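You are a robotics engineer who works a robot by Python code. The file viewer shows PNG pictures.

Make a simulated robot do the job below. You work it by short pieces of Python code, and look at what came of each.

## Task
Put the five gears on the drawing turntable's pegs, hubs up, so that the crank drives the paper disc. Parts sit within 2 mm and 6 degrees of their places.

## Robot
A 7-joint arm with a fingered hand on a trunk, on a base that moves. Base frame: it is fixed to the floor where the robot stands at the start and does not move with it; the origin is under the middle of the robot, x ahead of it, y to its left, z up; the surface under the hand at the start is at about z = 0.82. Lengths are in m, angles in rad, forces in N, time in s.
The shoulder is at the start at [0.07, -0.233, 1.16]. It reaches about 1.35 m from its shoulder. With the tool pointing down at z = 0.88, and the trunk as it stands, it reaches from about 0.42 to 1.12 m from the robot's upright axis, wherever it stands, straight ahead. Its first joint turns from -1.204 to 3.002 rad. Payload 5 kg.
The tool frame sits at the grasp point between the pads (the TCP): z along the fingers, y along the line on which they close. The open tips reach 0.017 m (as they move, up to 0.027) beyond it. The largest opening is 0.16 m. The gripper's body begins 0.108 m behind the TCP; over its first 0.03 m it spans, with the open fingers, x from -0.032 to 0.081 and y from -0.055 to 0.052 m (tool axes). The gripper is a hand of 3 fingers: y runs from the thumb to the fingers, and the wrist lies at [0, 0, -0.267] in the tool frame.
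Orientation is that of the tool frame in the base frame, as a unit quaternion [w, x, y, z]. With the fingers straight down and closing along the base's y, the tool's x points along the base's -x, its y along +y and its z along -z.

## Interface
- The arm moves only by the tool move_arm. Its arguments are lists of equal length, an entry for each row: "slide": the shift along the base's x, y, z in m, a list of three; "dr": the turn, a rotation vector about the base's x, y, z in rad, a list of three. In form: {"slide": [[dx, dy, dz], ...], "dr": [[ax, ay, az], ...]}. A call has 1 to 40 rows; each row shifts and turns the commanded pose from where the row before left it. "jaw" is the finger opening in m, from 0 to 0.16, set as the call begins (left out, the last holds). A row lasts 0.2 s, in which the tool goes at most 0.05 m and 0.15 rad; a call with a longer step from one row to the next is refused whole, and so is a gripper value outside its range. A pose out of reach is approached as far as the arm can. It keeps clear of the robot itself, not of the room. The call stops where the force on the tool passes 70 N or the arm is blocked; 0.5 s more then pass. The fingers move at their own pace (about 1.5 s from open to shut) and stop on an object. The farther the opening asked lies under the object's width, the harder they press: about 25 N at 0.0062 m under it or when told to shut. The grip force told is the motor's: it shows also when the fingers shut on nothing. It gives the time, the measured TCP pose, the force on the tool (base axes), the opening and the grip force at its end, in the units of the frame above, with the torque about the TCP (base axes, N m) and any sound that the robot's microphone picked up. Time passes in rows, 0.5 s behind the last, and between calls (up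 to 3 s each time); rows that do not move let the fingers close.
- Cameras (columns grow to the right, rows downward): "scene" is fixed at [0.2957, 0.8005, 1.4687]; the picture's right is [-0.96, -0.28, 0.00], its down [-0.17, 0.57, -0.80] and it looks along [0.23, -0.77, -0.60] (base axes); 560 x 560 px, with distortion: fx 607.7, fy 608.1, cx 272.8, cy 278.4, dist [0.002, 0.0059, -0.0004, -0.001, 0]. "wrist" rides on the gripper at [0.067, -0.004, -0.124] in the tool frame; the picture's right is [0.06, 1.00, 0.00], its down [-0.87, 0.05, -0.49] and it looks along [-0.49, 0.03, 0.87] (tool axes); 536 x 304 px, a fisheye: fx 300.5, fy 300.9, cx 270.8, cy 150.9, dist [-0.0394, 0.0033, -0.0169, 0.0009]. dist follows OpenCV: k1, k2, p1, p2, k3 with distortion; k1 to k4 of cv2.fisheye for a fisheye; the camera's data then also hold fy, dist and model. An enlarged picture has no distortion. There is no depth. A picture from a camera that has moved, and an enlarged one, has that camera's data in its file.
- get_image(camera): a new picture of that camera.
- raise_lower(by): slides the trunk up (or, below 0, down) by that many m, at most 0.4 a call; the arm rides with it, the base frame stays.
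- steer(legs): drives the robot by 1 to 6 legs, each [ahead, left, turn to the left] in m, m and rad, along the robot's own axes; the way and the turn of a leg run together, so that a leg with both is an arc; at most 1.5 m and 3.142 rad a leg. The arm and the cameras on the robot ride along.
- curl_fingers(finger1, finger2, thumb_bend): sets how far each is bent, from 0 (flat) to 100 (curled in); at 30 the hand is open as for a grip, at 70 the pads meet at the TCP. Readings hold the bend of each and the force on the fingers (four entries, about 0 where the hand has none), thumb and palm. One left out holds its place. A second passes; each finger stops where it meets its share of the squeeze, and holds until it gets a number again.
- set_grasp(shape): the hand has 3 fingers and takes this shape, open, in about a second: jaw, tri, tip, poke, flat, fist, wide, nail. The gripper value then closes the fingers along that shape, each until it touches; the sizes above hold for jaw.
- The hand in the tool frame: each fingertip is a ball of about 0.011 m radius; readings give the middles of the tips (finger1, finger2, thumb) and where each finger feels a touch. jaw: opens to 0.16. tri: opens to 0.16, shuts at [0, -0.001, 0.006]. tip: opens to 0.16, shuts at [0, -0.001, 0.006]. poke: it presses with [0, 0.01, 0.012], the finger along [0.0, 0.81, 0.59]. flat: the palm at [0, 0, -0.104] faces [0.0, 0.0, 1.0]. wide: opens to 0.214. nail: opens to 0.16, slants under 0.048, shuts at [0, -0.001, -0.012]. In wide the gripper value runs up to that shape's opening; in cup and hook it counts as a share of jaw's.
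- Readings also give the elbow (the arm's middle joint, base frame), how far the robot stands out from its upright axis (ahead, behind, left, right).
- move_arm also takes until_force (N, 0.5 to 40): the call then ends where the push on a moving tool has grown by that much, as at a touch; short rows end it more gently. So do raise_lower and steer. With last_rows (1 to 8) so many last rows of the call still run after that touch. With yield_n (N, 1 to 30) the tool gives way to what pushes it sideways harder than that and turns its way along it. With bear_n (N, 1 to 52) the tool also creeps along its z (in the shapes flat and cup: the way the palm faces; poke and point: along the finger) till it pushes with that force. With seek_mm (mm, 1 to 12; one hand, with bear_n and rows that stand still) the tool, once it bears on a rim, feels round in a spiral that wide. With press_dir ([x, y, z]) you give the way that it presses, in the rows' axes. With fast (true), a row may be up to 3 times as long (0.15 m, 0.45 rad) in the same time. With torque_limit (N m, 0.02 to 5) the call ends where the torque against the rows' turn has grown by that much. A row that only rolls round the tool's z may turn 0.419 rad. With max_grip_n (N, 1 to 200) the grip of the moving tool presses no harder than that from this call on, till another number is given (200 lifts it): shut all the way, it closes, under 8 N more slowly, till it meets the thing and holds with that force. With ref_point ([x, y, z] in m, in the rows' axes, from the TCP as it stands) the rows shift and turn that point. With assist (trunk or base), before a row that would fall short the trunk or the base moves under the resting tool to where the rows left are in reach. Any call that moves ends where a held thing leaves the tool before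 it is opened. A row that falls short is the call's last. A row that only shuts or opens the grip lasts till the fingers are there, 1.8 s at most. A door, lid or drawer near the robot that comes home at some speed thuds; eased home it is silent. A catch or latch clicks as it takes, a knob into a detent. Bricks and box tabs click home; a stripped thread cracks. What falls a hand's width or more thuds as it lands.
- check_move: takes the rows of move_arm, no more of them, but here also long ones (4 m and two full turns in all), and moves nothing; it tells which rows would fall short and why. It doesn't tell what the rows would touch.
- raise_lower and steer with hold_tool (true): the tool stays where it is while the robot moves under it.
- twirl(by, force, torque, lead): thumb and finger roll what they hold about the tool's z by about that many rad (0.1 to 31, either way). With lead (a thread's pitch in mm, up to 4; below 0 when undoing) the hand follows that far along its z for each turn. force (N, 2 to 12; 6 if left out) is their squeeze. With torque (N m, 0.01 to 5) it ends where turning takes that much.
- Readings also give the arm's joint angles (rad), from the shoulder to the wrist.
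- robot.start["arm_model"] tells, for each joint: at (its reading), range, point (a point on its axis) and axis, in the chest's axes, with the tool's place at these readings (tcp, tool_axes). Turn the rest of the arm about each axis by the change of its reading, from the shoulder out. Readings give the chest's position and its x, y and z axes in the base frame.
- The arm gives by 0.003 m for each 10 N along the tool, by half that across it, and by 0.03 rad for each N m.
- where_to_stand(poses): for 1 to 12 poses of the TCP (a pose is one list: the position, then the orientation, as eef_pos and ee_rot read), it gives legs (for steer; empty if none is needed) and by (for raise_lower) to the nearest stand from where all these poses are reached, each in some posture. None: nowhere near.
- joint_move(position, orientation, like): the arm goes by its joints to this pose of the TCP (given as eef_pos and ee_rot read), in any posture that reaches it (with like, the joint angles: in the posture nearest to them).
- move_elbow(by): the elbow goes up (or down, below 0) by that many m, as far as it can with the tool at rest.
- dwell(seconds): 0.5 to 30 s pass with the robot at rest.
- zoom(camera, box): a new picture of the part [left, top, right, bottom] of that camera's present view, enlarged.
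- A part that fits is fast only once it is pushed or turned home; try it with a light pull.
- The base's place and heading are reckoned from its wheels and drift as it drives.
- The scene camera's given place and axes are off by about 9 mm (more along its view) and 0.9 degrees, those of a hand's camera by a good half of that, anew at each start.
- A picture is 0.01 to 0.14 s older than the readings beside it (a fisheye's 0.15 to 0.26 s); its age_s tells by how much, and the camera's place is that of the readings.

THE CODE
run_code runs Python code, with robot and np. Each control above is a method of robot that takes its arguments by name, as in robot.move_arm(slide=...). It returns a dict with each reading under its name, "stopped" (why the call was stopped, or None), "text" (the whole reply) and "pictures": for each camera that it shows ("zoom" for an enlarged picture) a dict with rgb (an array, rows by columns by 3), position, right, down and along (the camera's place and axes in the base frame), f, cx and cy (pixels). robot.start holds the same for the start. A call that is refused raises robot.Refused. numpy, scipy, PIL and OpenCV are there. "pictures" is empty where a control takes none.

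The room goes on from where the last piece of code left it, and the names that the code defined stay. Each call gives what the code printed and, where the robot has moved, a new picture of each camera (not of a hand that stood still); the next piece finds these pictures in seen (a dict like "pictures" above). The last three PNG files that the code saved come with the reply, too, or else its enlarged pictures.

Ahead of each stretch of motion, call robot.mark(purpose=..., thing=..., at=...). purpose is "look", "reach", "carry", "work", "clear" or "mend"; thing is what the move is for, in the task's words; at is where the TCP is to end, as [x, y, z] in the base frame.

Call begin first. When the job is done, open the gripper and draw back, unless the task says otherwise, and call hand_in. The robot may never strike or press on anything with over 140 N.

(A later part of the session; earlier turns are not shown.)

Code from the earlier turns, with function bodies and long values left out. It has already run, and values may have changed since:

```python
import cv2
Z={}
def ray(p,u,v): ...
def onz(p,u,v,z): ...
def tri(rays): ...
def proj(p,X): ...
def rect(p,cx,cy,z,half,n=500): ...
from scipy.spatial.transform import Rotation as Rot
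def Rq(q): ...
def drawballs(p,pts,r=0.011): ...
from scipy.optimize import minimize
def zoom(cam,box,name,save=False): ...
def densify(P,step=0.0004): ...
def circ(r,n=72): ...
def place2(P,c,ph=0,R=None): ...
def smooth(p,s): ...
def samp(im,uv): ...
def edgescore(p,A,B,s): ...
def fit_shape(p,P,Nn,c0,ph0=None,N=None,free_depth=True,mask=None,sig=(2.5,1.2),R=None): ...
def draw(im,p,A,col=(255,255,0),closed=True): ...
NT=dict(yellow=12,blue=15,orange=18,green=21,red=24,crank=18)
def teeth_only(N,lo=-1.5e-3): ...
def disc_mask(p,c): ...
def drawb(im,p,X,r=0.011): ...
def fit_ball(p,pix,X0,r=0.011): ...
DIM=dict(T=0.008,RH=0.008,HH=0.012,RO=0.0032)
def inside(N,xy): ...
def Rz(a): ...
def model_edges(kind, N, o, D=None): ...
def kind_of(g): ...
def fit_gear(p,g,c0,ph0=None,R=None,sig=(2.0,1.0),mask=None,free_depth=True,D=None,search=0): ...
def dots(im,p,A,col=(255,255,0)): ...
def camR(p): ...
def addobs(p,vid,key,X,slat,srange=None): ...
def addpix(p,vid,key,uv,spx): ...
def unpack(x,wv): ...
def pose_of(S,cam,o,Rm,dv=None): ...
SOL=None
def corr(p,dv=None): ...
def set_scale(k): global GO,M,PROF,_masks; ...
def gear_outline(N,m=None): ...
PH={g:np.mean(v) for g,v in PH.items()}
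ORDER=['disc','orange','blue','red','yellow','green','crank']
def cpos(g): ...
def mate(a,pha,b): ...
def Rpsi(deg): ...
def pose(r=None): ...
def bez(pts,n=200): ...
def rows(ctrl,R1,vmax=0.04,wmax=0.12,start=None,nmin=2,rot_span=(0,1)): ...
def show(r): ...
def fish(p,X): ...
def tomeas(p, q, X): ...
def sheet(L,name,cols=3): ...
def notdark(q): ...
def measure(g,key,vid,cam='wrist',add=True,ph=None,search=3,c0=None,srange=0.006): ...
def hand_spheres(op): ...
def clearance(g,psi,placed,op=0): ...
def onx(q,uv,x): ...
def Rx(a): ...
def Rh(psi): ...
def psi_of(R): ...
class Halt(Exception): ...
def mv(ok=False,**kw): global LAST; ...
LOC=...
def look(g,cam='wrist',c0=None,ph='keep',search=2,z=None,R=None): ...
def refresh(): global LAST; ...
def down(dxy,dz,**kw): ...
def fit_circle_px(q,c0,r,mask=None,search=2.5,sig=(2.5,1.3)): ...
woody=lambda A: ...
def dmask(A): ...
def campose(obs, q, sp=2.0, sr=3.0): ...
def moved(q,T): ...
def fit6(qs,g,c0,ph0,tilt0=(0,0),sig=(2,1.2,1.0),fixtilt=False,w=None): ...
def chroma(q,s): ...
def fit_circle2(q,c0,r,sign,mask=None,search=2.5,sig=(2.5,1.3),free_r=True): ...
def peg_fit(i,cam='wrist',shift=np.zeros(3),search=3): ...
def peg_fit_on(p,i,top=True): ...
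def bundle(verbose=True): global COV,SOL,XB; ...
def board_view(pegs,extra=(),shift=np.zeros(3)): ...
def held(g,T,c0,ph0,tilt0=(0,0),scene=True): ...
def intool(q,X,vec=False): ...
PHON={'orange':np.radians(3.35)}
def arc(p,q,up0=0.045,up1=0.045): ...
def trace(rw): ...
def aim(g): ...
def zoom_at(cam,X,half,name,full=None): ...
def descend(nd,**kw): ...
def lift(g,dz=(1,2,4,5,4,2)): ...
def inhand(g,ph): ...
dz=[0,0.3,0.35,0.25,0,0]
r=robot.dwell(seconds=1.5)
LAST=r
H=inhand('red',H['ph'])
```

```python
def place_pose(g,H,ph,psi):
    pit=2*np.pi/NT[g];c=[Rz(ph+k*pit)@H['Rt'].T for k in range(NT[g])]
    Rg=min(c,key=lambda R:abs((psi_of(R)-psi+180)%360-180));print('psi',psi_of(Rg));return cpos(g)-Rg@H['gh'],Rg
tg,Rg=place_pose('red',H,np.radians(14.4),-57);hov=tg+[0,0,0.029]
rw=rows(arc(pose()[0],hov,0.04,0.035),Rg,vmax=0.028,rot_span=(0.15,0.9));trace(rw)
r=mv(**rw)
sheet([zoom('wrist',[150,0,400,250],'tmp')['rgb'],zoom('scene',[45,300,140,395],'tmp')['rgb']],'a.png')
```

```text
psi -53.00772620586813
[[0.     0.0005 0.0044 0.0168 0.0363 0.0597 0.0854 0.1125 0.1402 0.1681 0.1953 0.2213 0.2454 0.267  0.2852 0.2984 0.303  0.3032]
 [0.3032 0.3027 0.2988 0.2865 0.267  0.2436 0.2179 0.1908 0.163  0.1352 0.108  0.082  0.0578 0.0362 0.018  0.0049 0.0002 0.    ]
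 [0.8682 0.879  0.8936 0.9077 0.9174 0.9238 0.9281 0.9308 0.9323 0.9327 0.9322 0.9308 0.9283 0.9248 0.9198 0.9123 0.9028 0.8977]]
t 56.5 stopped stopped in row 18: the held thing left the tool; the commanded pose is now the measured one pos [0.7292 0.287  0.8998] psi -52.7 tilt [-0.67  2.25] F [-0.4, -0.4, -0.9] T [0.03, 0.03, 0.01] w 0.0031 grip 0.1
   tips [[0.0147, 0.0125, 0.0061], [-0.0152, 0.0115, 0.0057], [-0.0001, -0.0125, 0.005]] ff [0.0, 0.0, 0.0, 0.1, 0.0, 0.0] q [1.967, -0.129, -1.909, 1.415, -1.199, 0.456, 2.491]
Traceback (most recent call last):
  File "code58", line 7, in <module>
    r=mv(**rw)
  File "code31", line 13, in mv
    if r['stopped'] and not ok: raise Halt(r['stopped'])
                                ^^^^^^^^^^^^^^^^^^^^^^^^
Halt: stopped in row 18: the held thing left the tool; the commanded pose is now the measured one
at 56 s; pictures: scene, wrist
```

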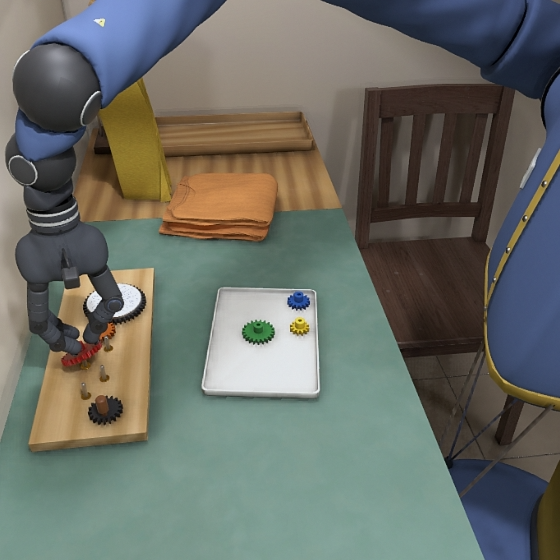

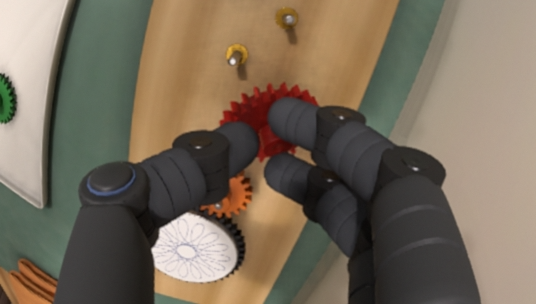

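```python
print(LAST['text'])
zoom('wrist',[200,60,340,200],'a',True);zoom('scene',[40,305,130,395],'b',True);
```

```text
time: 56.5
eef_pos: [0.7292, 0.287, 0.8998]
ee_rot: [-0.014, 0.444, 0.896, 0.015]
wrist_force: [-0.4, -0.4, -0.9]
wrist_torque: [0.03, 0.03, 0.01]
width: 0.0031
gripper_force: 0.1
shape: jaw
bend: [69.0, 69.0, 69.0]
finger forces: [0.0, 0.0, 0.0, 0.1, 0.0, 0.0]
fingertips: [[0.0147, 0.0125, 0.0061], [-0.0152, 0.0115, 0.0057], [-0.0001, -0.0125, 0.005]]
joint angles: [1.967, -0.129, -1.909, 1.415, -1.199, 0.456, 2.491]
elbow: [0.5823, -0.1278, 1.3635]
joints allow a turn about the tool's z of: [0.524, -3.142]
trunk travel left (down, up): [-0.55, 0.39]
robot x, y, heading: [-0.0026, 0.0035, -0.003]
stands out: [0.798, 0.28, 0.356, 0.311]
chest position: [0.0058, -0.001, 1.1591]
chest axes: [[1.0, 0.0, -0.0049], [0.0, 1.0, 0.0005], [0.0049, -0.0005, 1.0]]
stopped in row 18: the held thing left the tool; the commanded pose is now the measured one
at 56 s; pictures: a.png, b.png
```

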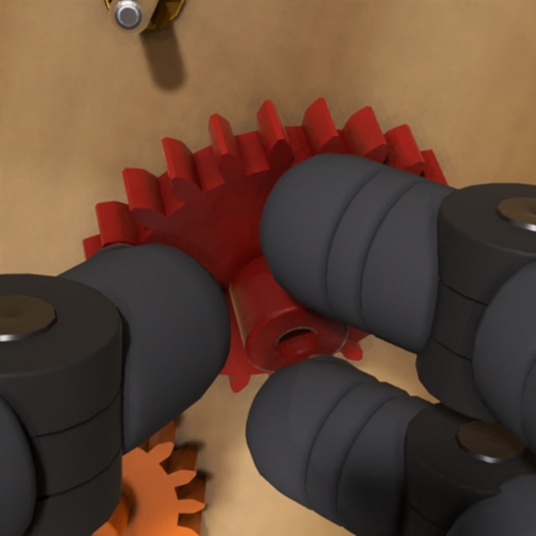

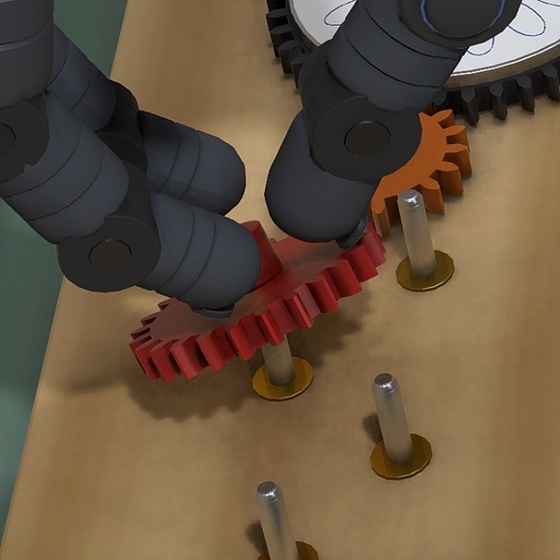

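```python
T,ims=board_view([4,5])
c0=np.array([0.731,0.287,0.871])
qw=moved(corr(zoom_at('wrist',c0,0.038,'gw')),T);qs=corr(zoom_at('scene',c0,0.03,'gs'))
Za=dict(Z['a']);qa=moved(corr(Z['a']),T);qb=corr(Z['b'])
# hub-top hole in the hand camera; tooth rim in both
def redmask(q):
    im=smooth(q,1.0);return (im[...,0]>1.75*im[...,1]+4)&(im[...,0]>1.5*im[...,2])&(im[...,1]<0.42*im[...,0])
def render(q,c,Rg,N=24):
    m=np.zeros(q['rgb'].shape[:2],np.uint8);O=gear_outline(N)
    for z in np.linspace(0,-DIM['T'],9): cv2.fillPoly(m,[(proj(q,np.c_[O,np.full(len(O),z)]@Rg.T+c)*16).astype(np.int32)],1,cv2.LINE_8,4)
    C=circ(DIM['RH'],24)[0];pts=np.vstack([proj(q,np.c_[C,np.full(24,z)]@Rg.T+c) for z in(0,DIM['HH'])])
    cv2.fillConvexPoly(m,(cv2.convexHull(pts.astype(np.float32))*16).astype(np.int32),1,cv2.LINE_8,4);return m>0
D=[]
for q in(qa,qb):
    im=smooth(q,1.0);red=redmask(q);wood=(im[...,0]>80)&(im[...,1]>0.6*im[...,0])&(im[...,2]<0.75*im[...,0]);D.append((q,red,wood))
def ps_(x): return c0+x[:3]*1e-3,Rot.from_rotvec([x[4]*0.04,x[5]*0.04,0]).as_matrix()@Rz(x[3]*0.036)
def cost(x):
    c,Rg=ps_(x);t=0
    for q,red,wood in D: m=render(q,c,Rg);t+=(red&~m).sum()+(wood&m).sum()
    return t
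best=[]
for ph in np.linspace(0,7.27,4,endpoint=False):
    x=np.array([0,0,0,ph,5,9.])
    for st_ in(1.5,0.5):
        r=minimize(cost,x,method='Nelder-Mead',options=dict(initial_simplex=np.vstack([x,x+np.eye(6)*st_]),xatol=0.02,fatol=1,maxfev=700));x=r.x
    best.append((r.fun,x));print(r.fun,x.round(2))
x=min(best,key=lambda b:b[0])[1];c,Rg=ps_(x)
F=fit6([qa,qb],'red',c,x[3]*0.036,(x[4]*0.04,x[5]*0.04),sig=(2,1.2,1))
for cc,RR in((c,Rg),(F['c'],F['R'])):
    print('centre',cc,'axis',RR[:,2],'tilt',np.degrees(np.arccos(RR[2,2])),'peg top in gear frame',RR.T@(SOL['P']['top3']-cc)*1e3)
sheet(F['ims'],'c.png')
```

```text
peg 4 [-0.2   0.85  0.  ] [-0.35  0.71  0.  ] r 7.01 2.01 0.136 0.158
peg 5 [-0.15  0.95  0.  ] [-0.24  0.93  0.  ] r 7.0 2.05 0.151 0.143
cam shift [ 0.36 -0.84 -0.7  -0.9   1.25  0.87] cost 0.94
3140.0 [ 3.45  0.1  -2.62 -0.46  5.08 11.94]
3130.0 [ 3.41  0.2  -2.32  6.92  5.21 11.82]
3524.0 [ 3.69 -0.19 -3.68  7.02  5.15 11.69]
3317.0 [ 3.61 -0.09 -3.37  6.89  5.13 11.7 ]
fit6 [0.7343 0.2872 0.8691] ph 14.07 axis lean deg [ 25.43 -11.28] sc 9.54
centre [0.7344 0.2872 0.8687] axis [ 0.4521 -0.1991  0.8695] tilt 29.603434466458705 peg top in gear frame [-1.2341  0.8012 -5.3621]
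centre [0.7343 0.2872 0.8691] axis [ 0.4438 -0.1969  0.8742] tilt 29.047334051477243 peg top in gear frame [-1.0236  0.6471 -5.7011]
at 56 s; pictures: c.png
```

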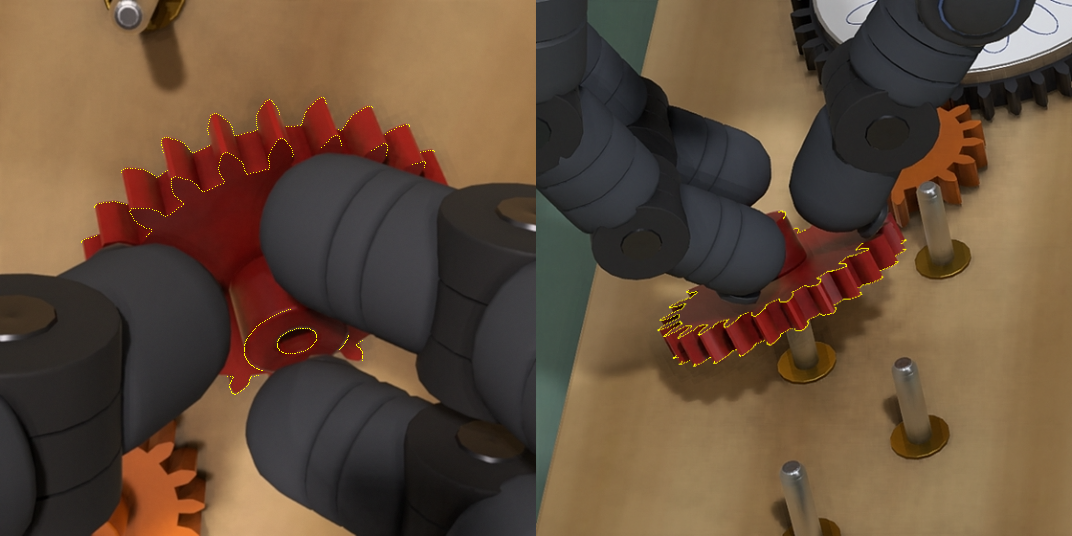

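```python
p,R=pose()
pegpt=np.r_[cpos('red')[:2],0.880];v=intool(qa,pegpt);print('peg axis in tool',v*1e3)
Rn=Rpsi(psi_of(R));want=np.array([-0.0005,0.0036,v[2]]);nd=R@v-Rn@want;nd[2]=0;print(nd*1e3)
rv=Rot.from_matrix(Rn@R.T).as_rotvec()
robot.mark(purpose='mend',thing='red gear',at=(p+nd-[0,0,0.011]).tolist())
dz=np.array([0,0,0.7,0.9,0.9,0.9,0.9,0.8,0.6])*1e-3;k=np.r_[0.5,0.5,np.zeros(len(dz)-2)]
r=mv(ok=True,slide=[[nd[0]*a,nd[1]*a,-b] for a,b in zip(k,dz)],dr=[(rv*a).tolist() for a in k],jaw=0.016,until_force=2.5)
zoom('wrist',[200,60,340,200],'a',True);zoom('scene',[40,305,130,395],'b',True);
```

```text
peg axis in tool [-0.0833  2.7741 19.1923]
[-1.1346  0.5839  0.    ]
t 58.6 stopped None pos [0.7279 0.2875 0.8938] psi -52.82 tilt [-0.15  0.2 ] F [0.1, 0.0, 0.4] T [-0.03, 0.0, 0.0] w 0.0161 grip 0.1
   tips [[0.0149, 0.0181, 0.0056], [-0.0153, 0.0195, 0.006], [0.0005, -0.0211, 0.0048]] ff [0.0, 0.0, 0.0, 0.0, 0.9, 0.0] q [1.97, -0.155, -1.925, 1.398, -1.222, 0.457, 2.485]
   touch [None, None, [-0.0005, -0.0239, 0.0177]]
at 59 s; pictures: scene, wrist, a.png, b.png
```

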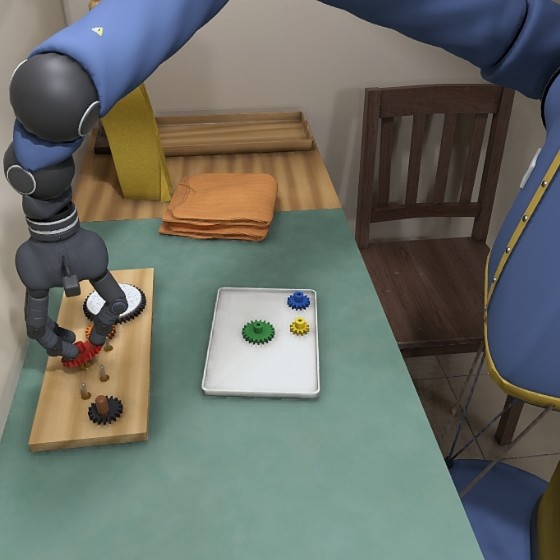

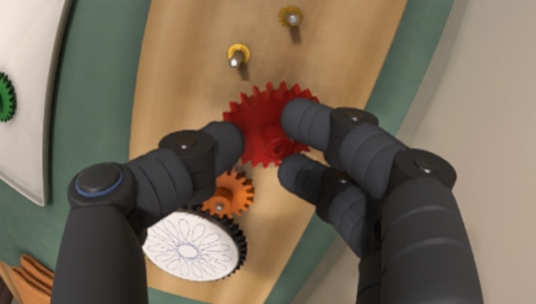

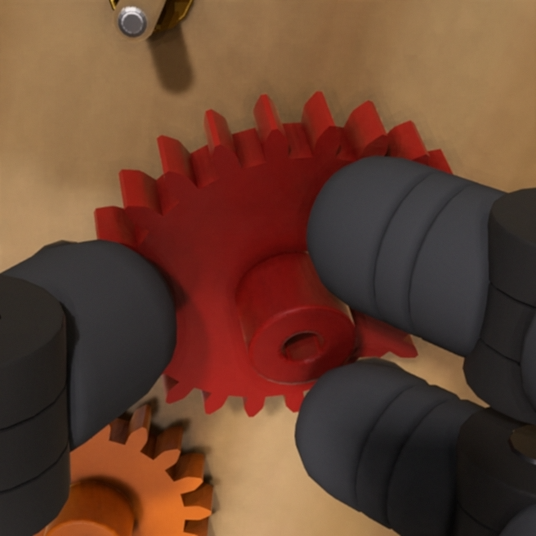

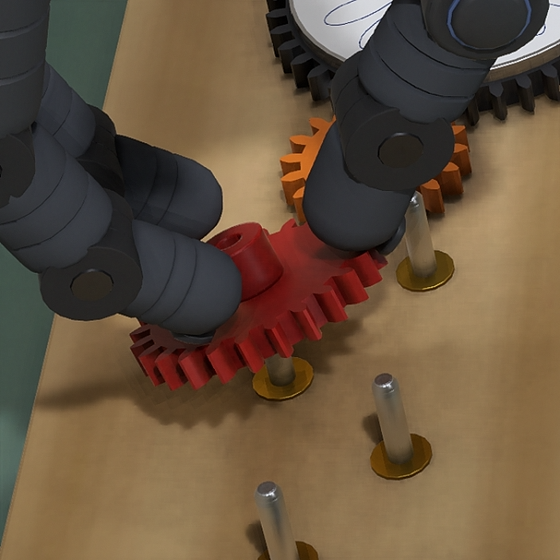

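```python
def cocked(F):
    T,ims=board_view([4,5]);qa=moved(corr(Z['a']),T);qb=corr(Z['b']);D=[]
    for q in(qa,qb):
        im=smooth(q,1.0);D.append((q,redmask(q),(im[...,0]>80)&(im[...,1]>0.6*im[...,0])&(im[...,2]<0.75*im[...,0])))
    def cost(x):
        c,Rg=ps_(x);t=0
        for q,red,wood in D: m=render(q,c,Rg);t+=(red&~m).sum()+(wood&m).sum()
        return t
    best=[]
    for dph,k in((0,1),(-1.5,0.8),(1.5,0.8)):
        x=np.r_[(F['c']-c0)*1e3,F['ph']/0.036+dph,-F['R'][1,2]/0.04*k,F['R'][0,2]/0.04*k]
        for st_ in(1.5,0.5): r=minimize(cost,x,method='Nelder-Mead',options=dict(initial_simplex=np.vstack([x,x+np.eye(6)*st_]),xatol=0.02,fatol=1,maxfev=600));x=r.x
        best.append((r.fun,x))
    x=min(best,key=lambda b:b[0])[1];c,Rg=ps_(x)
    F=fit6([qa,qb],'red',c,x[3]*0.036,(x[4]*0.04,x[5]*0.04),sig=(2,1.2,1))
    print('tilt',np.degrees(np.arccos(F['R'][2,2])),'peg top in gear frame',F['R'].T@(SOL['P']['top3']-F['c'])*1e3,'tool',intool(qa,F['c'])*1e3)
    sheet(F['ims'],'c.png');return F
F=cocked(F)
```

```text
peg 4 [1.21 0.61 0.  ] [1.1  0.47 0.  ] r 6.99 2.0 0.136 0.151
peg 5 [1.23 0.55 0.  ] [1.15 0.53 0.  ] r 6.97 2.05 0.152 0.14
cam shift [-1.09 -0.48 -0.08 -0.94  1.21  0.88] cost 0.88
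fit6 [0.7334 0.2882 0.8697] ph 16.21 axis lean deg [20.99 -6.29] sc 9.03
tilt 22.487612600289445 peg top in gear frame [-0.6185  0.0653 -5.624 ] tool [-2.1061  5.6087 23.8066]
at 59 s; pictures: c.png
```

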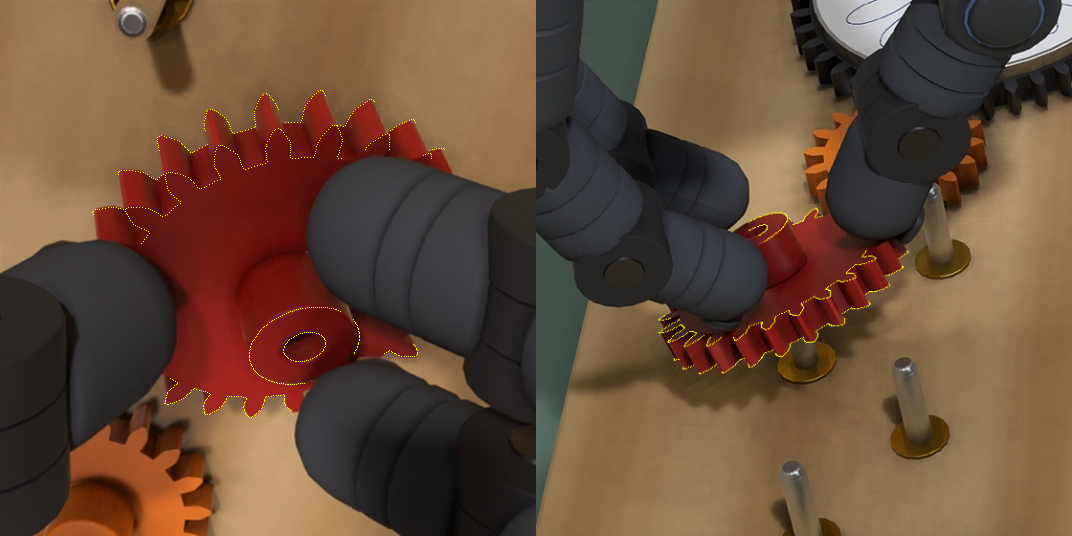

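```python
dz=np.array([0.6,0.8,0.8,0.8,0.8,0.8,0.8,0.6])*1e-3
r=mv(ok=True,slide=[[0,0,-b] for b in dz],dr=[[0,0,0]]*len(dz),until_force=2.5)
zoom('wrist',[200,60,340,200],'a',True);zoom('scene',[40,305,130,395],'b',True);
```

```text
t 61.8 stopped stopped in row 8: the force on the tool changed by as much as was asked; the commanded pose now lies on the row's line, as far along as the tool got pos [0.727  0.288  0.8879] psi -52.72 tilt [-0.41  0.2 ] F [-3.0, -2.2, 1.2] T [-0.03, 0.05, 0.01] w 0.016 grip 0.0
   tips [[0.0149, 0.0181, 0.0056], [-0.015, 0.0195, 0.0066], [0.0005, -0.0211, 0.0048]] ff [0.1, 0.0, 0.0, 0.1, 4.1, 0.1] q [1.963, -0.157, -1.927, 1.396, -1.22, 0.454, 2.485]
   touch [None, None, [0.0008, -0.024, 0.0189]]
at 62 s; pictures: scene, wrist, a.png, b.png
```

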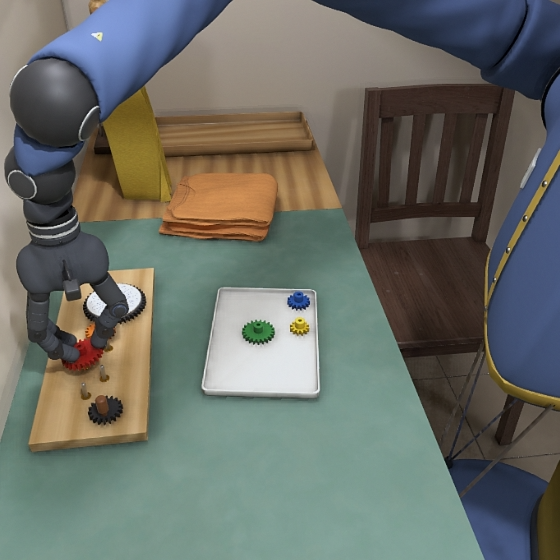

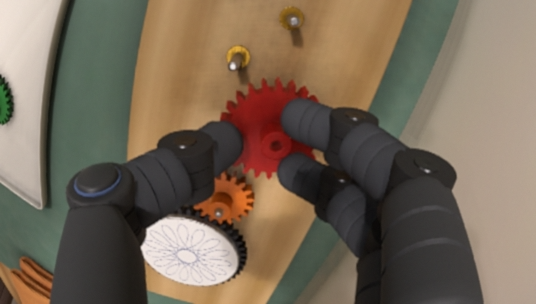

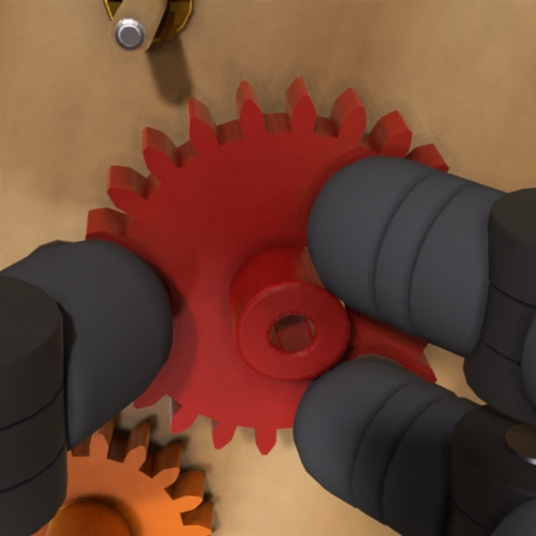

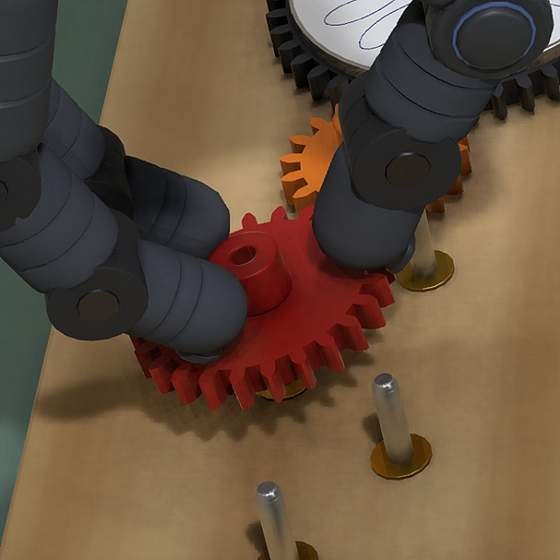

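```python
F['R']=Rot.from_rotvec([0.03,0.18,0]).as_matrix();F['c']=np.array([0.732,0.2885,0.869]);F=cocked(F)
```

```text
peg 4 [ 0.75 -1.13  0.  ] [ 0.66 -1.33  0.  ] r 7.04 2.04 0.137 0.154
peg 5 [ 0.94 -0.92  0.  ] [ 0.89 -0.92  0.  ] r 7.03 2.07 0.155 0.141
cam shift [-0.59  1.03 -1.36 -0.8   0.9   2.69] cost 1.38
fit6 [0.7315 0.289  0.8682] ph 20.41 axis lean deg [6.3  1.82] sc 9.87
tilt 6.568074512240138 peg top in gear frame [-0.4451 -0.1187 -3.5311] tool [-0.8435  4.8908 20.0745]
at 62 s; pictures: c.png
```

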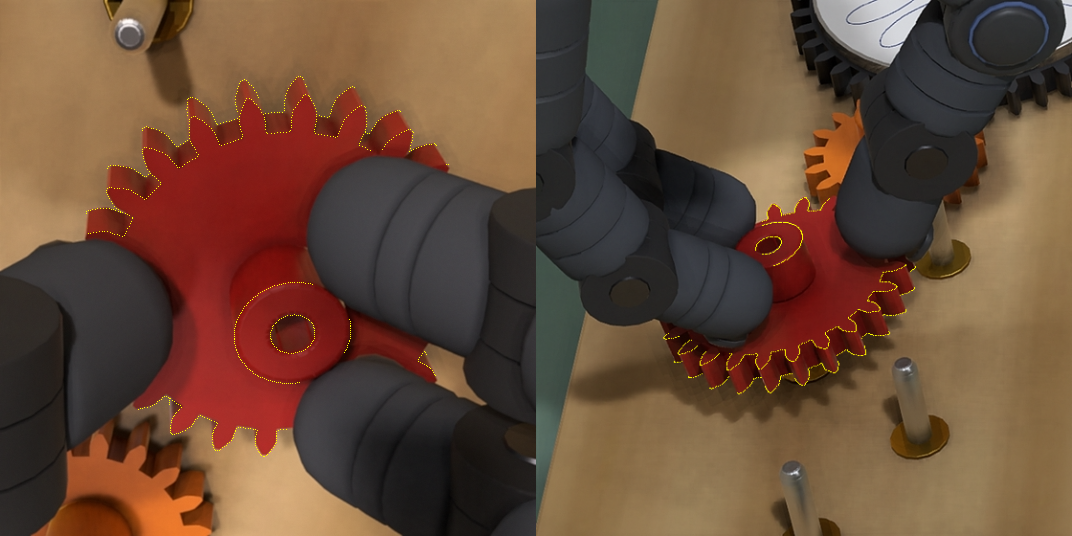

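```python
r=mv(ok=True,slide=[[0,0,0]],dr=[[0,0,0]],jaw=0.023)
zoom('wrist',[200,60,340,200],'a',True);zoom('scene',[40,305,130,395],'b',True);
```

```text
t 63.5 stopped None pos [0.727  0.2877 0.888 ] psi -52.72 tilt [-0.15  0.2 ] F [-0.2, 0.2, -0.4] T [-0.01, 0.05, -0.01] w 0.0219 grip 0.1
   tips [[0.0153, 0.022, 0.0059], [-0.0155, 0.0207, 0.0074], [0.0003, -0.0239, 0.0055]] ff [0.1, 0.0, 0.0, 0.0, 0.0, 0.0] q [1.963, -0.155, -1.925, 1.401, -1.22, 0.449, 2.487]
at 63 s; pictures: scene, wrist, a.png, b.png
```

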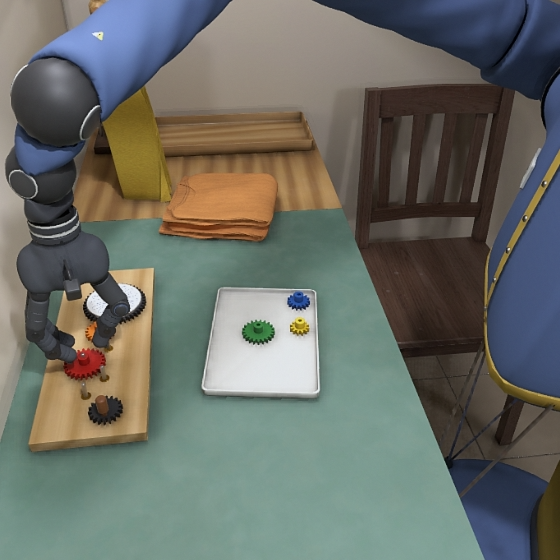

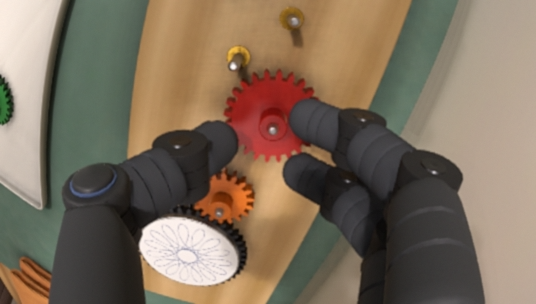

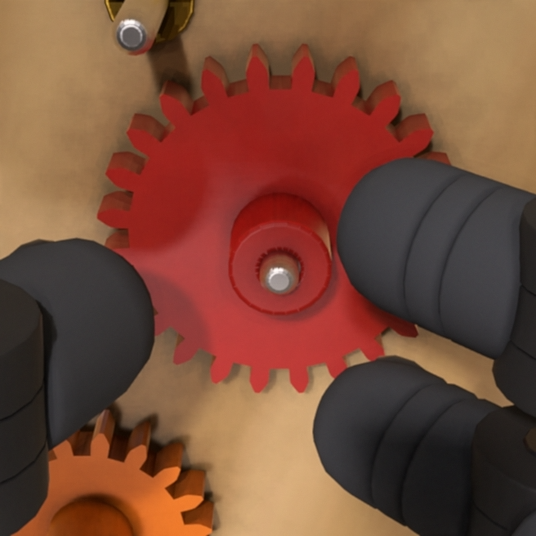

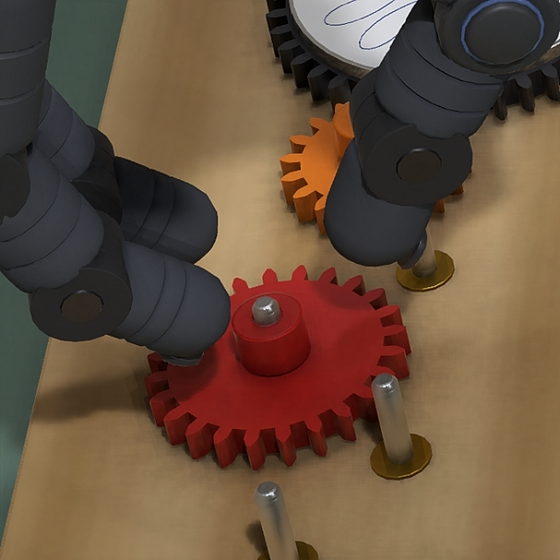

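```python
LOC['red']=cpos('red');LOC['crank']=cpos('crank')
rr=look('red','scene',ph=None,search=1);PH['red']=rr['ph'];PHON['red']=rr['ph']
rw_=aim('red');rc=look('crank','scene');ro=look('orange','scene')
sheet([rr['im'],rw_['im'],rc['im'],ro['im']],'a.png',2)
def chain_ph(src,ph,dst):
    i,j=ORDER.index(src),ORDER.index(dst);s=1 if j>i else -1
    for k in range(i,j,s): ph=mate(ORDER[k],ph,ORDER[k+s])
    return np.degrees(ph)
print('red from orange',chain_ph('orange',PHON['orange'],'red'),'from crank',chain_ph('crank',PH['crank'],'red'))
```

```text
red scene free [0.7316 0.288  0.8479] on z [0.7309 0.2888 0.8489] d [0.16 0.14 0.  ] ph 3.38 sc 5.45 1232
red wrist free [0.7308 0.2892 0.848 ] on z [0.7305 0.2895 0.8489] d [-0.24  0.8   0.  ] ph 3.38 sc 5.07 1105
tool [-1.2015  4.5864 40.8908] needed [  1.1499   0.1185 -22.1937]
crank scene free [0.6588 0.3596 0.85  ] on z [0.6595 0.3587 0.8489] d [-0.08  0.05  0.  ] ph 13.54 sc 5.24 910
orange scene free [0.7447 0.2183 0.8475] on z [0.7437 0.2196 0.8489] d [ 0.12 -0.09  0.  ] ph 1.93 sc 7.11 277
red from orange 13.85301708157178 from crank 14.914631625957313
at 63 s; pictures: a.png
```

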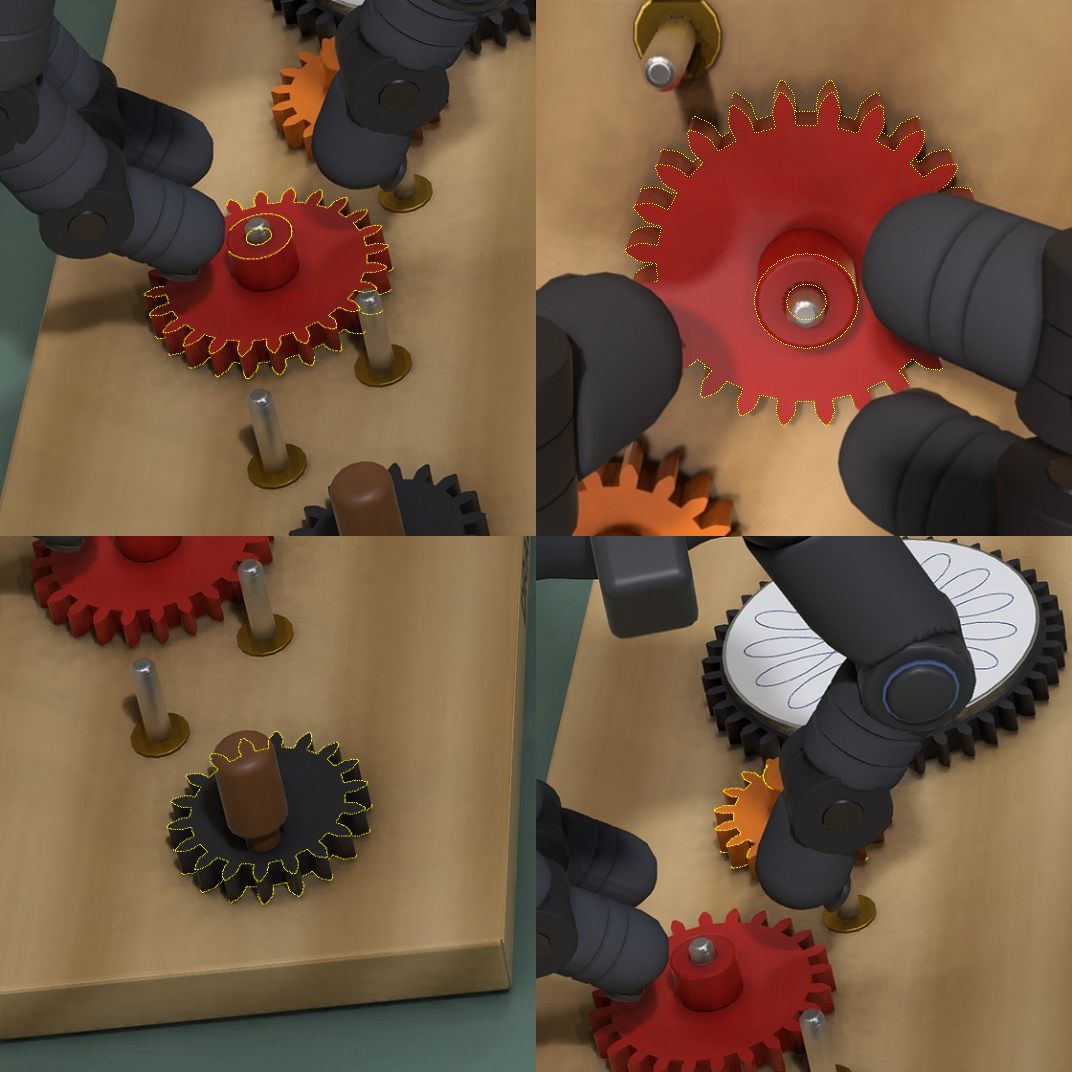

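```python
robot.mark(purpose='work',thing='red gear',at=(cpos('red')+[-0.003,-0.002,0.019]).tolist())
nd=rw_['nd'];dz=np.array([1.5,3.5,4.5,4.5,3.5,2,1,0.6,0.5,0.4,0.4])*1e-3;print(dz.sum())
r=down(nd[:2],dz,jaw=0.012,until_force=2.0)
r=aim('red');RA=r;rs=look('red','scene');sheet([r['im'],rs['im']],'a.png')
```

```text
0.022400000000000003
t 65.7 stopped stopped in row 8: the force on the tool changed by as much as was asked; the commanded pose now lies on the row's line, as far along as the tool got pos [0.7282 0.2869 0.8671] psi -52.72 tilt [-0.15  0.2 ] F [-0.6, -0.1, 0.3] T [0.0, -0.03, -0.02] w 0.0118 grip 0.0
   tips [[0.0153, 0.0168, 0.0066], [-0.015, 0.0169, 0.0071], [0.0006, -0.0177, 0.0054]] ff [0.0, 0.0, 0.0, 0.1, 0.2, 0.0] q [1.937, -0.157, -1.934, 1.4, -1.21, 0.424, 2.489]
red wrist free [0.7312 0.2881 0.8464] on z [0.7304 0.289  0.8489] d [-0.37  0.33  0.  ] ph 3.43 sc 4.64 796
tool [-0.245   3.8054 19.9014] needed [ 0.0058  0.3316 -1.2003]
red scene free [0.7321 0.2872 0.847 ] on z [0.7308 0.2888 0.8489] d [0.04 0.11 0.  ] ph 3.27 sc 4.97 826
at 66 s; pictures: scene, wrist, a.png
```

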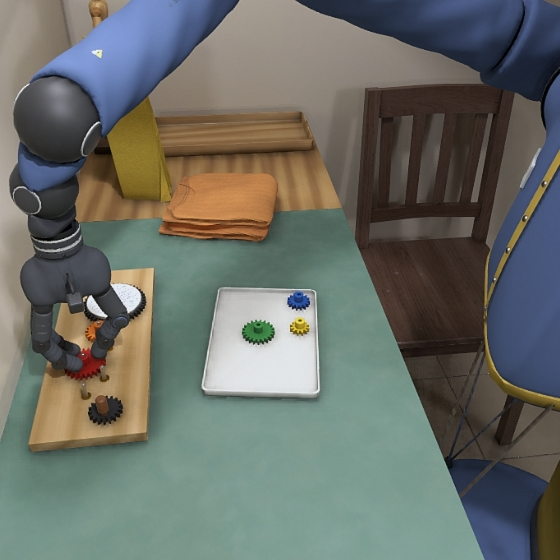

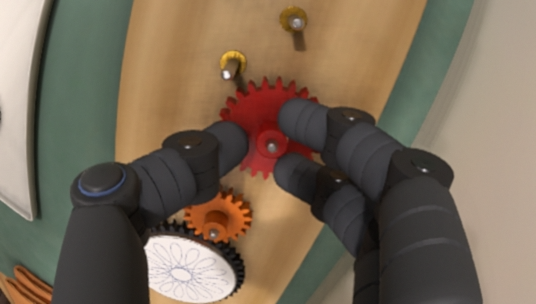

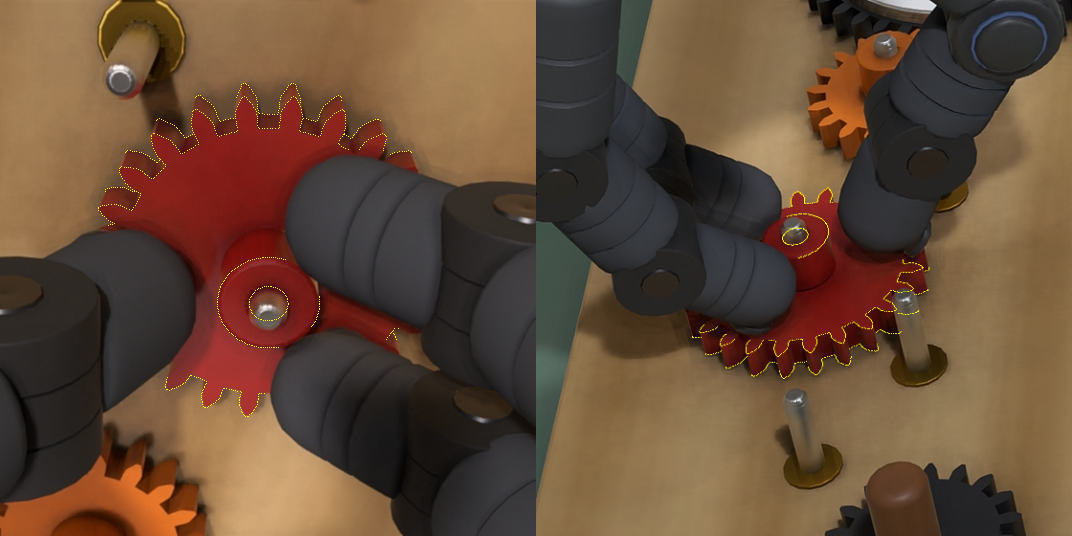

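```python
p,R=pose();a=np.radians(-4.1)
r=mv(ok=True,slide=[[0,0,-0.0008],[0,0,-0.0004],[0,0,0],[0,0,0],[0,0,0]],dr=[[0,0,0],[0,0,0],[0,0,a*.3],[0,0,a*.4],[0,0,a*.3]],ref_point=(R@[-0.0003,0.0038,0.0195]).tolist())
PH['red']=np.radians(-0.5);r=aim('red');RA=r;rs=look('red','scene');sheet([r['im'],rs['im']],'a.png')
```

```text
t 66.9 stopped None pos [0.7294 0.2867 0.8684] psi -56.87 tilt [ 0.05 -0.16] F [0.3, -0.4, 2.2] T [-0.01, 0.04, 0.01] w 0.0118 grip 0.0
   tips [[0.015, 0.0154, 0.0057], [-0.0144, 0.016, 0.0067], [0.0006, -0.0177, 0.0054]] ff [0.5, 0.8, 0.1, 0.0, 1.5, 0.0] q [1.929, -0.157, -1.923, 1.396, -1.227, 0.41, 2.555]
   touch [[0.0172, 0.0129, 0.0158], [-0.0119, 0.0147, 0.0189], [-0.0015, -0.0215, 0.0191]]
red wrist free [0.7311 0.2891 0.8487] on z [0.7311 0.2891 0.8489] d [0.29 0.48 0.  ] ph 0.9 sc 4.89 855
tool [ 1.4241  3.0838 19.7811] needed [-1.4829  1.3263 -1.0859]
red scene free [0.7316 0.2878 0.8477] on z [0.7308 0.2888 0.8489] d [0.01 0.16 0.  ] ph 1.1 sc 4.94 830
at 67 s; pictures: scene, wrist, a.png
```

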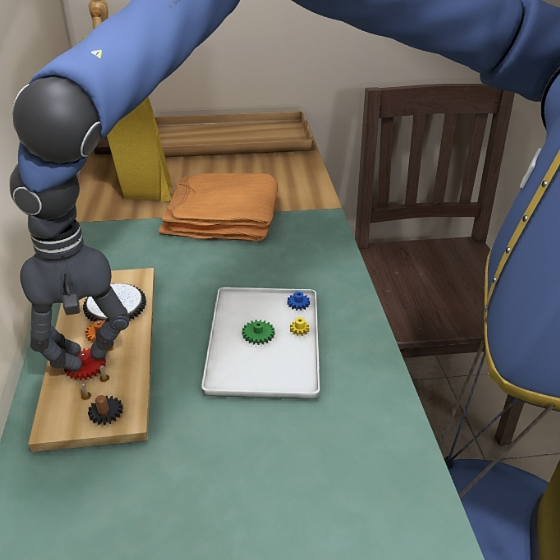

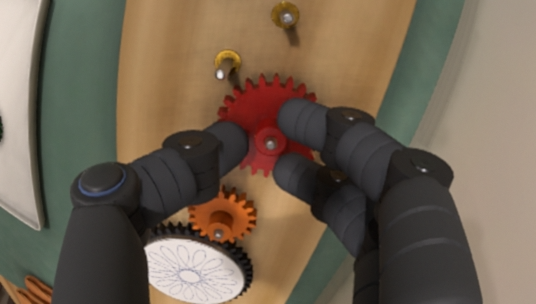

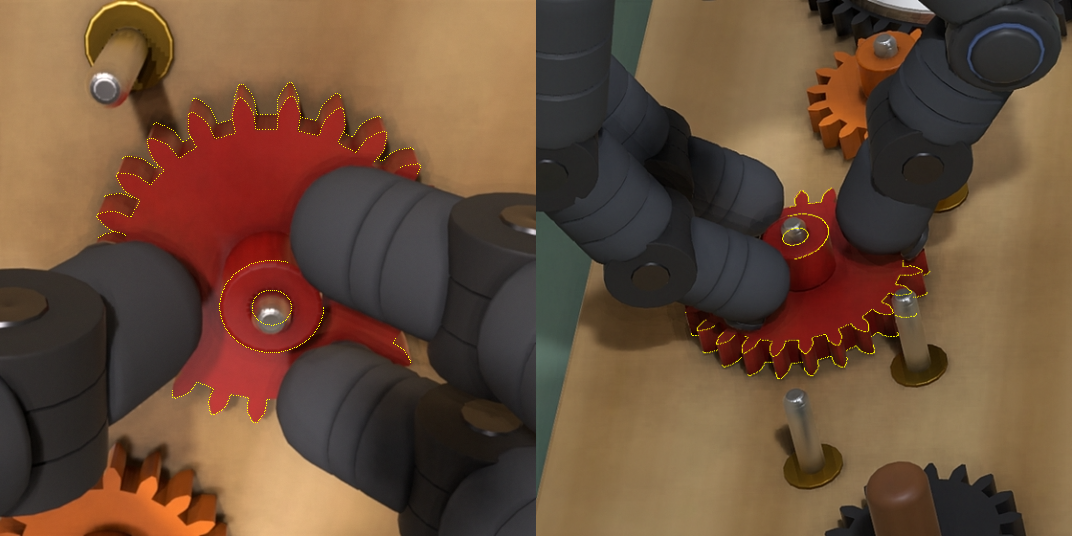

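```python
p,R=pose();a=np.radians(-1.4)
r=mv(ok=True,slide=[[-0.0003,0.0003,0],[-0.0003,0.0003,0]],dr=[[0,0,a*.5],[0,0,a*.5]],ref_point=(R@[0.0014,0.0031,0.0195]).tolist())
PH['red']=np.radians(-0.5);r=aim('red');RA=r;rs=look('red','scene');sheet([r['im'],rs['im']],'a.png')
```

```text
t 67.7 stopped None pos [0.7294 0.2866 0.8671] psi -58.41 tilt [ 0.1  -0.06] F [0.3, -0.3, 2.7] T [0.0, 0.03, 0.0] w 0.0113 grip 0.1
   tips [[0.015, 0.0154, 0.0057], [-0.0144, 0.016, 0.0067], [0.0004, -0.0169, 0.0047]] ff [0.2, 1.0, 0.1, 0.0, 1.3, 0.0] q [1.925, -0.159, -1.92, 1.391, -1.232, 0.412, 2.576]
   touch [None, [-0.0116, 0.0136, 0.0191], [0.0025, -0.0204, 0.0185]]
red wrist free [0.7309 0.2887 0.8473] on z [0.7305 0.2893 0.8489] d [-0.28  0.68  0.  ] ph 0.53 sc 4.78 835
tool [ 0.867   2.9282 19.7157] needed [-1.2866  0.8115 -1.0187]
red scene free [0.7317 0.2878 0.8476] on z [0.7308 0.2889 0.8489] d [0.02 0.21 0.  ] ph 0.83 sc 4.94 796
at 68 s; pictures: scene, wrist, a.png
```

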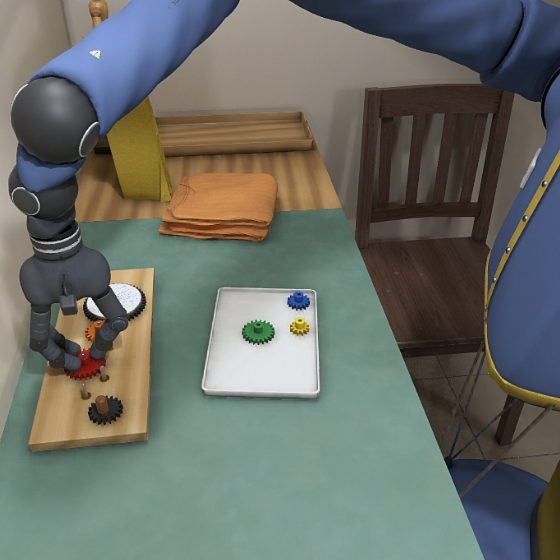

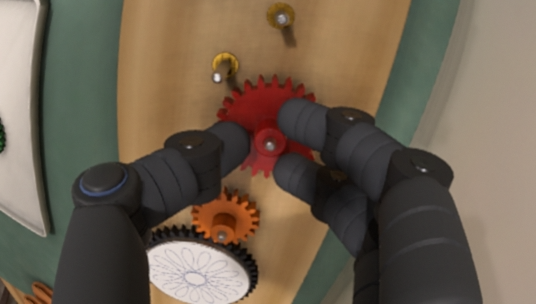

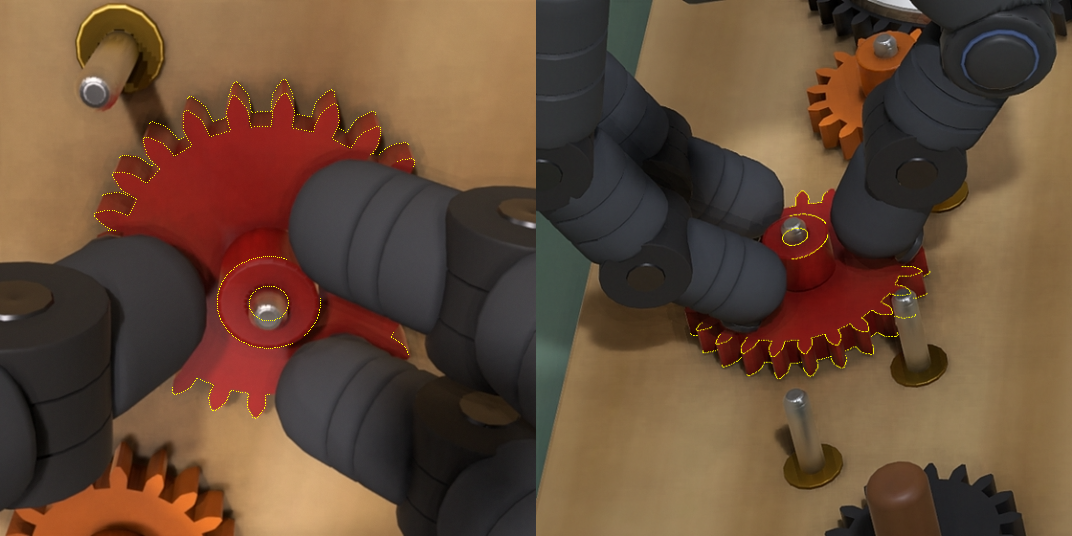

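```python
p,R=pose();a=np.radians(-2.2)
r=mv(ok=True,slide=[[0,0,-0.0005],[0,0,0],[0,0,0]],dr=[[0,0,0],[0,0,a*.5],[0,0,a*.5]],ref_point=(R@[0.0009,0.003,0.0195]).tolist())
PH['red']=np.radians(-0.5);r=aim('red');RA=r;rs=look('red','scene');sheet([r['im'],rs['im']],'a.png')
```

```text
t 68.6 stopped None pos [0.7289 0.2865 0.8669] psi -60.41 tilt [0.06 0.1 ] F [-1.1, -0.8, 2.5] T [-0.04, 0.02, -0.01] w 0.0125 grip 0.0
   tips [[0.015, 0.0154, 0.0057], [-0.0147, 0.0173, 0.0057], [-0.0002, -0.0176, 0.0051]] ff [0.8, 0.8, 0.0, 0.0, 1.6, 0.1] q [1.922, -0.155, -1.913, 1.393, -1.237, 0.405, 2.611]
   touch [[0.0136, 0.0135, 0.0202], [-0.0135, 0.0144, 0.0185], [-0.0002, -0.02, 0.0194]]
red wrist free [0.7321 0.2887 0.8485] on z [0.732  0.2889 0.8489] d [1.27 0.19 0.  ] ph 14.84 sc 4.86 827
tool [ 0.8407  3.3711 19.551 ] needed [-0.8602  1.0543 -0.8501]
red scene free [0.7311 0.2885 0.8483] on z [0.7308 0.2889 0.8489] d [-0.01  0.27  0.  ] ph 0.54 sc 4.96 806
at 69 s; pictures: scene, wrist, a.png
```

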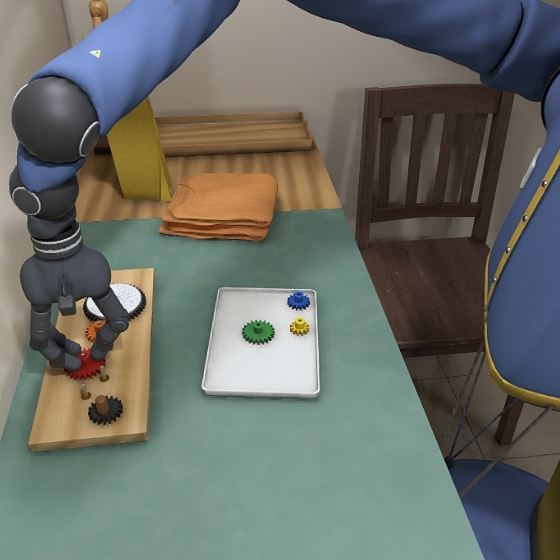

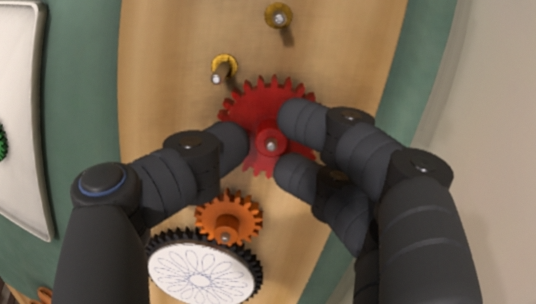

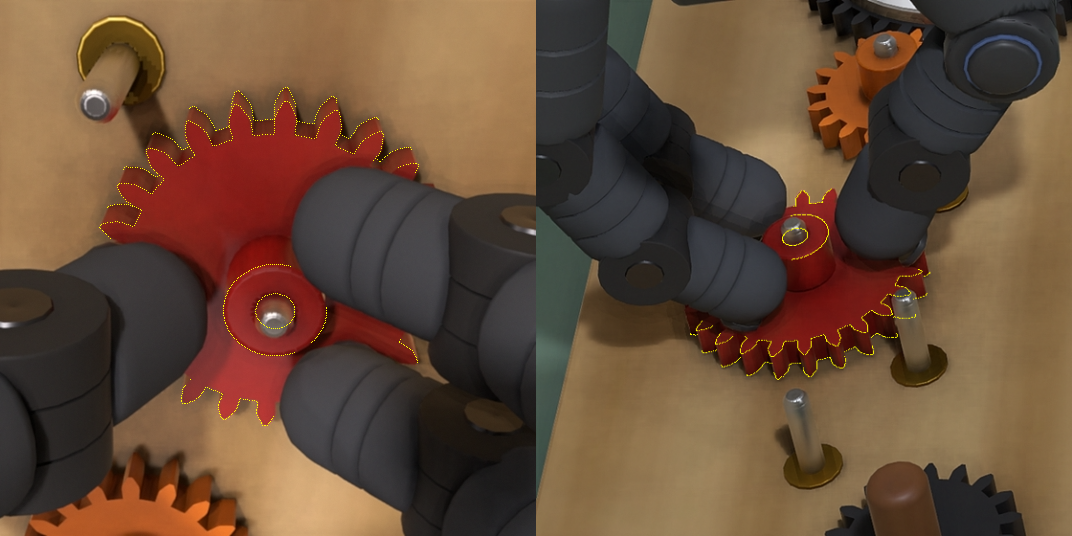

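```python
r=mv(ok=True,slide=[[-0.0007,0.0009,0.0007],[0,0,0],[0,0,0],[0,0,0]],dr=[[0,0,0]]*4,jaw=0.004,max_grip_n=4)
T,ims=board_view([4,5])
q=moved(corr(zoom_at('wrist',cpos('red'),0.04,'gw')),T);a=fit6([q],'red',cpos('red'),0.0);rs=look('red','scene');sheet(a['ims']+[rs['im']],'a.png');print(intool(q,a['c'])*1e3)
```

```text
t 69.7 stopped None pos [0.7296 0.2887 0.8689] psi -60.51 tilt [ 0.1  -0.06] F [-0.4, -1.1, 0.7] T [-0.02, 0.04, 0.01] w 0.0085 grip 3.4
   tips [[0.0146, 0.0124, 0.0059], [-0.0149, 0.0131, 0.0046], [0.0005, -0.0144, 0.0043]] ff [0.2, 0.1, 0.1, 0.1, 1.3, 0.0] q [1.92, -0.157, -1.913, 1.391, -1.239, 0.405, 2.613]
   touch [None, None, [-0.0006, -0.0081, 0.01]]
peg 4 [ 0.51 -0.39  0.  ] [ 0.32 -0.67  0.  ] r 7.08 2.06 0.136 0.144
peg 5 [ 0.53 -0.11  0.  ] [ 0.38 -0.17  0.  ] r 7.02 2.06 0.157 0.133
cam shift [-0.4   0.07 -1.39 -1.34  1.78 -0.9 ] cost 1.84
fit6 [0.7311 0.2887 0.8482] ph -0.63 axis lean deg [ 0.06 -0.32] sc 4.71
red scene free [0.7314 0.2882 0.8481] on z [0.7309 0.2889 0.8489] d [0.11 0.21 0.  ] ph 14.22 sc 4.85 731
[-0.3165  3.1695 19.0646]
at 70 s; pictures: scene, wrist, a.png
```

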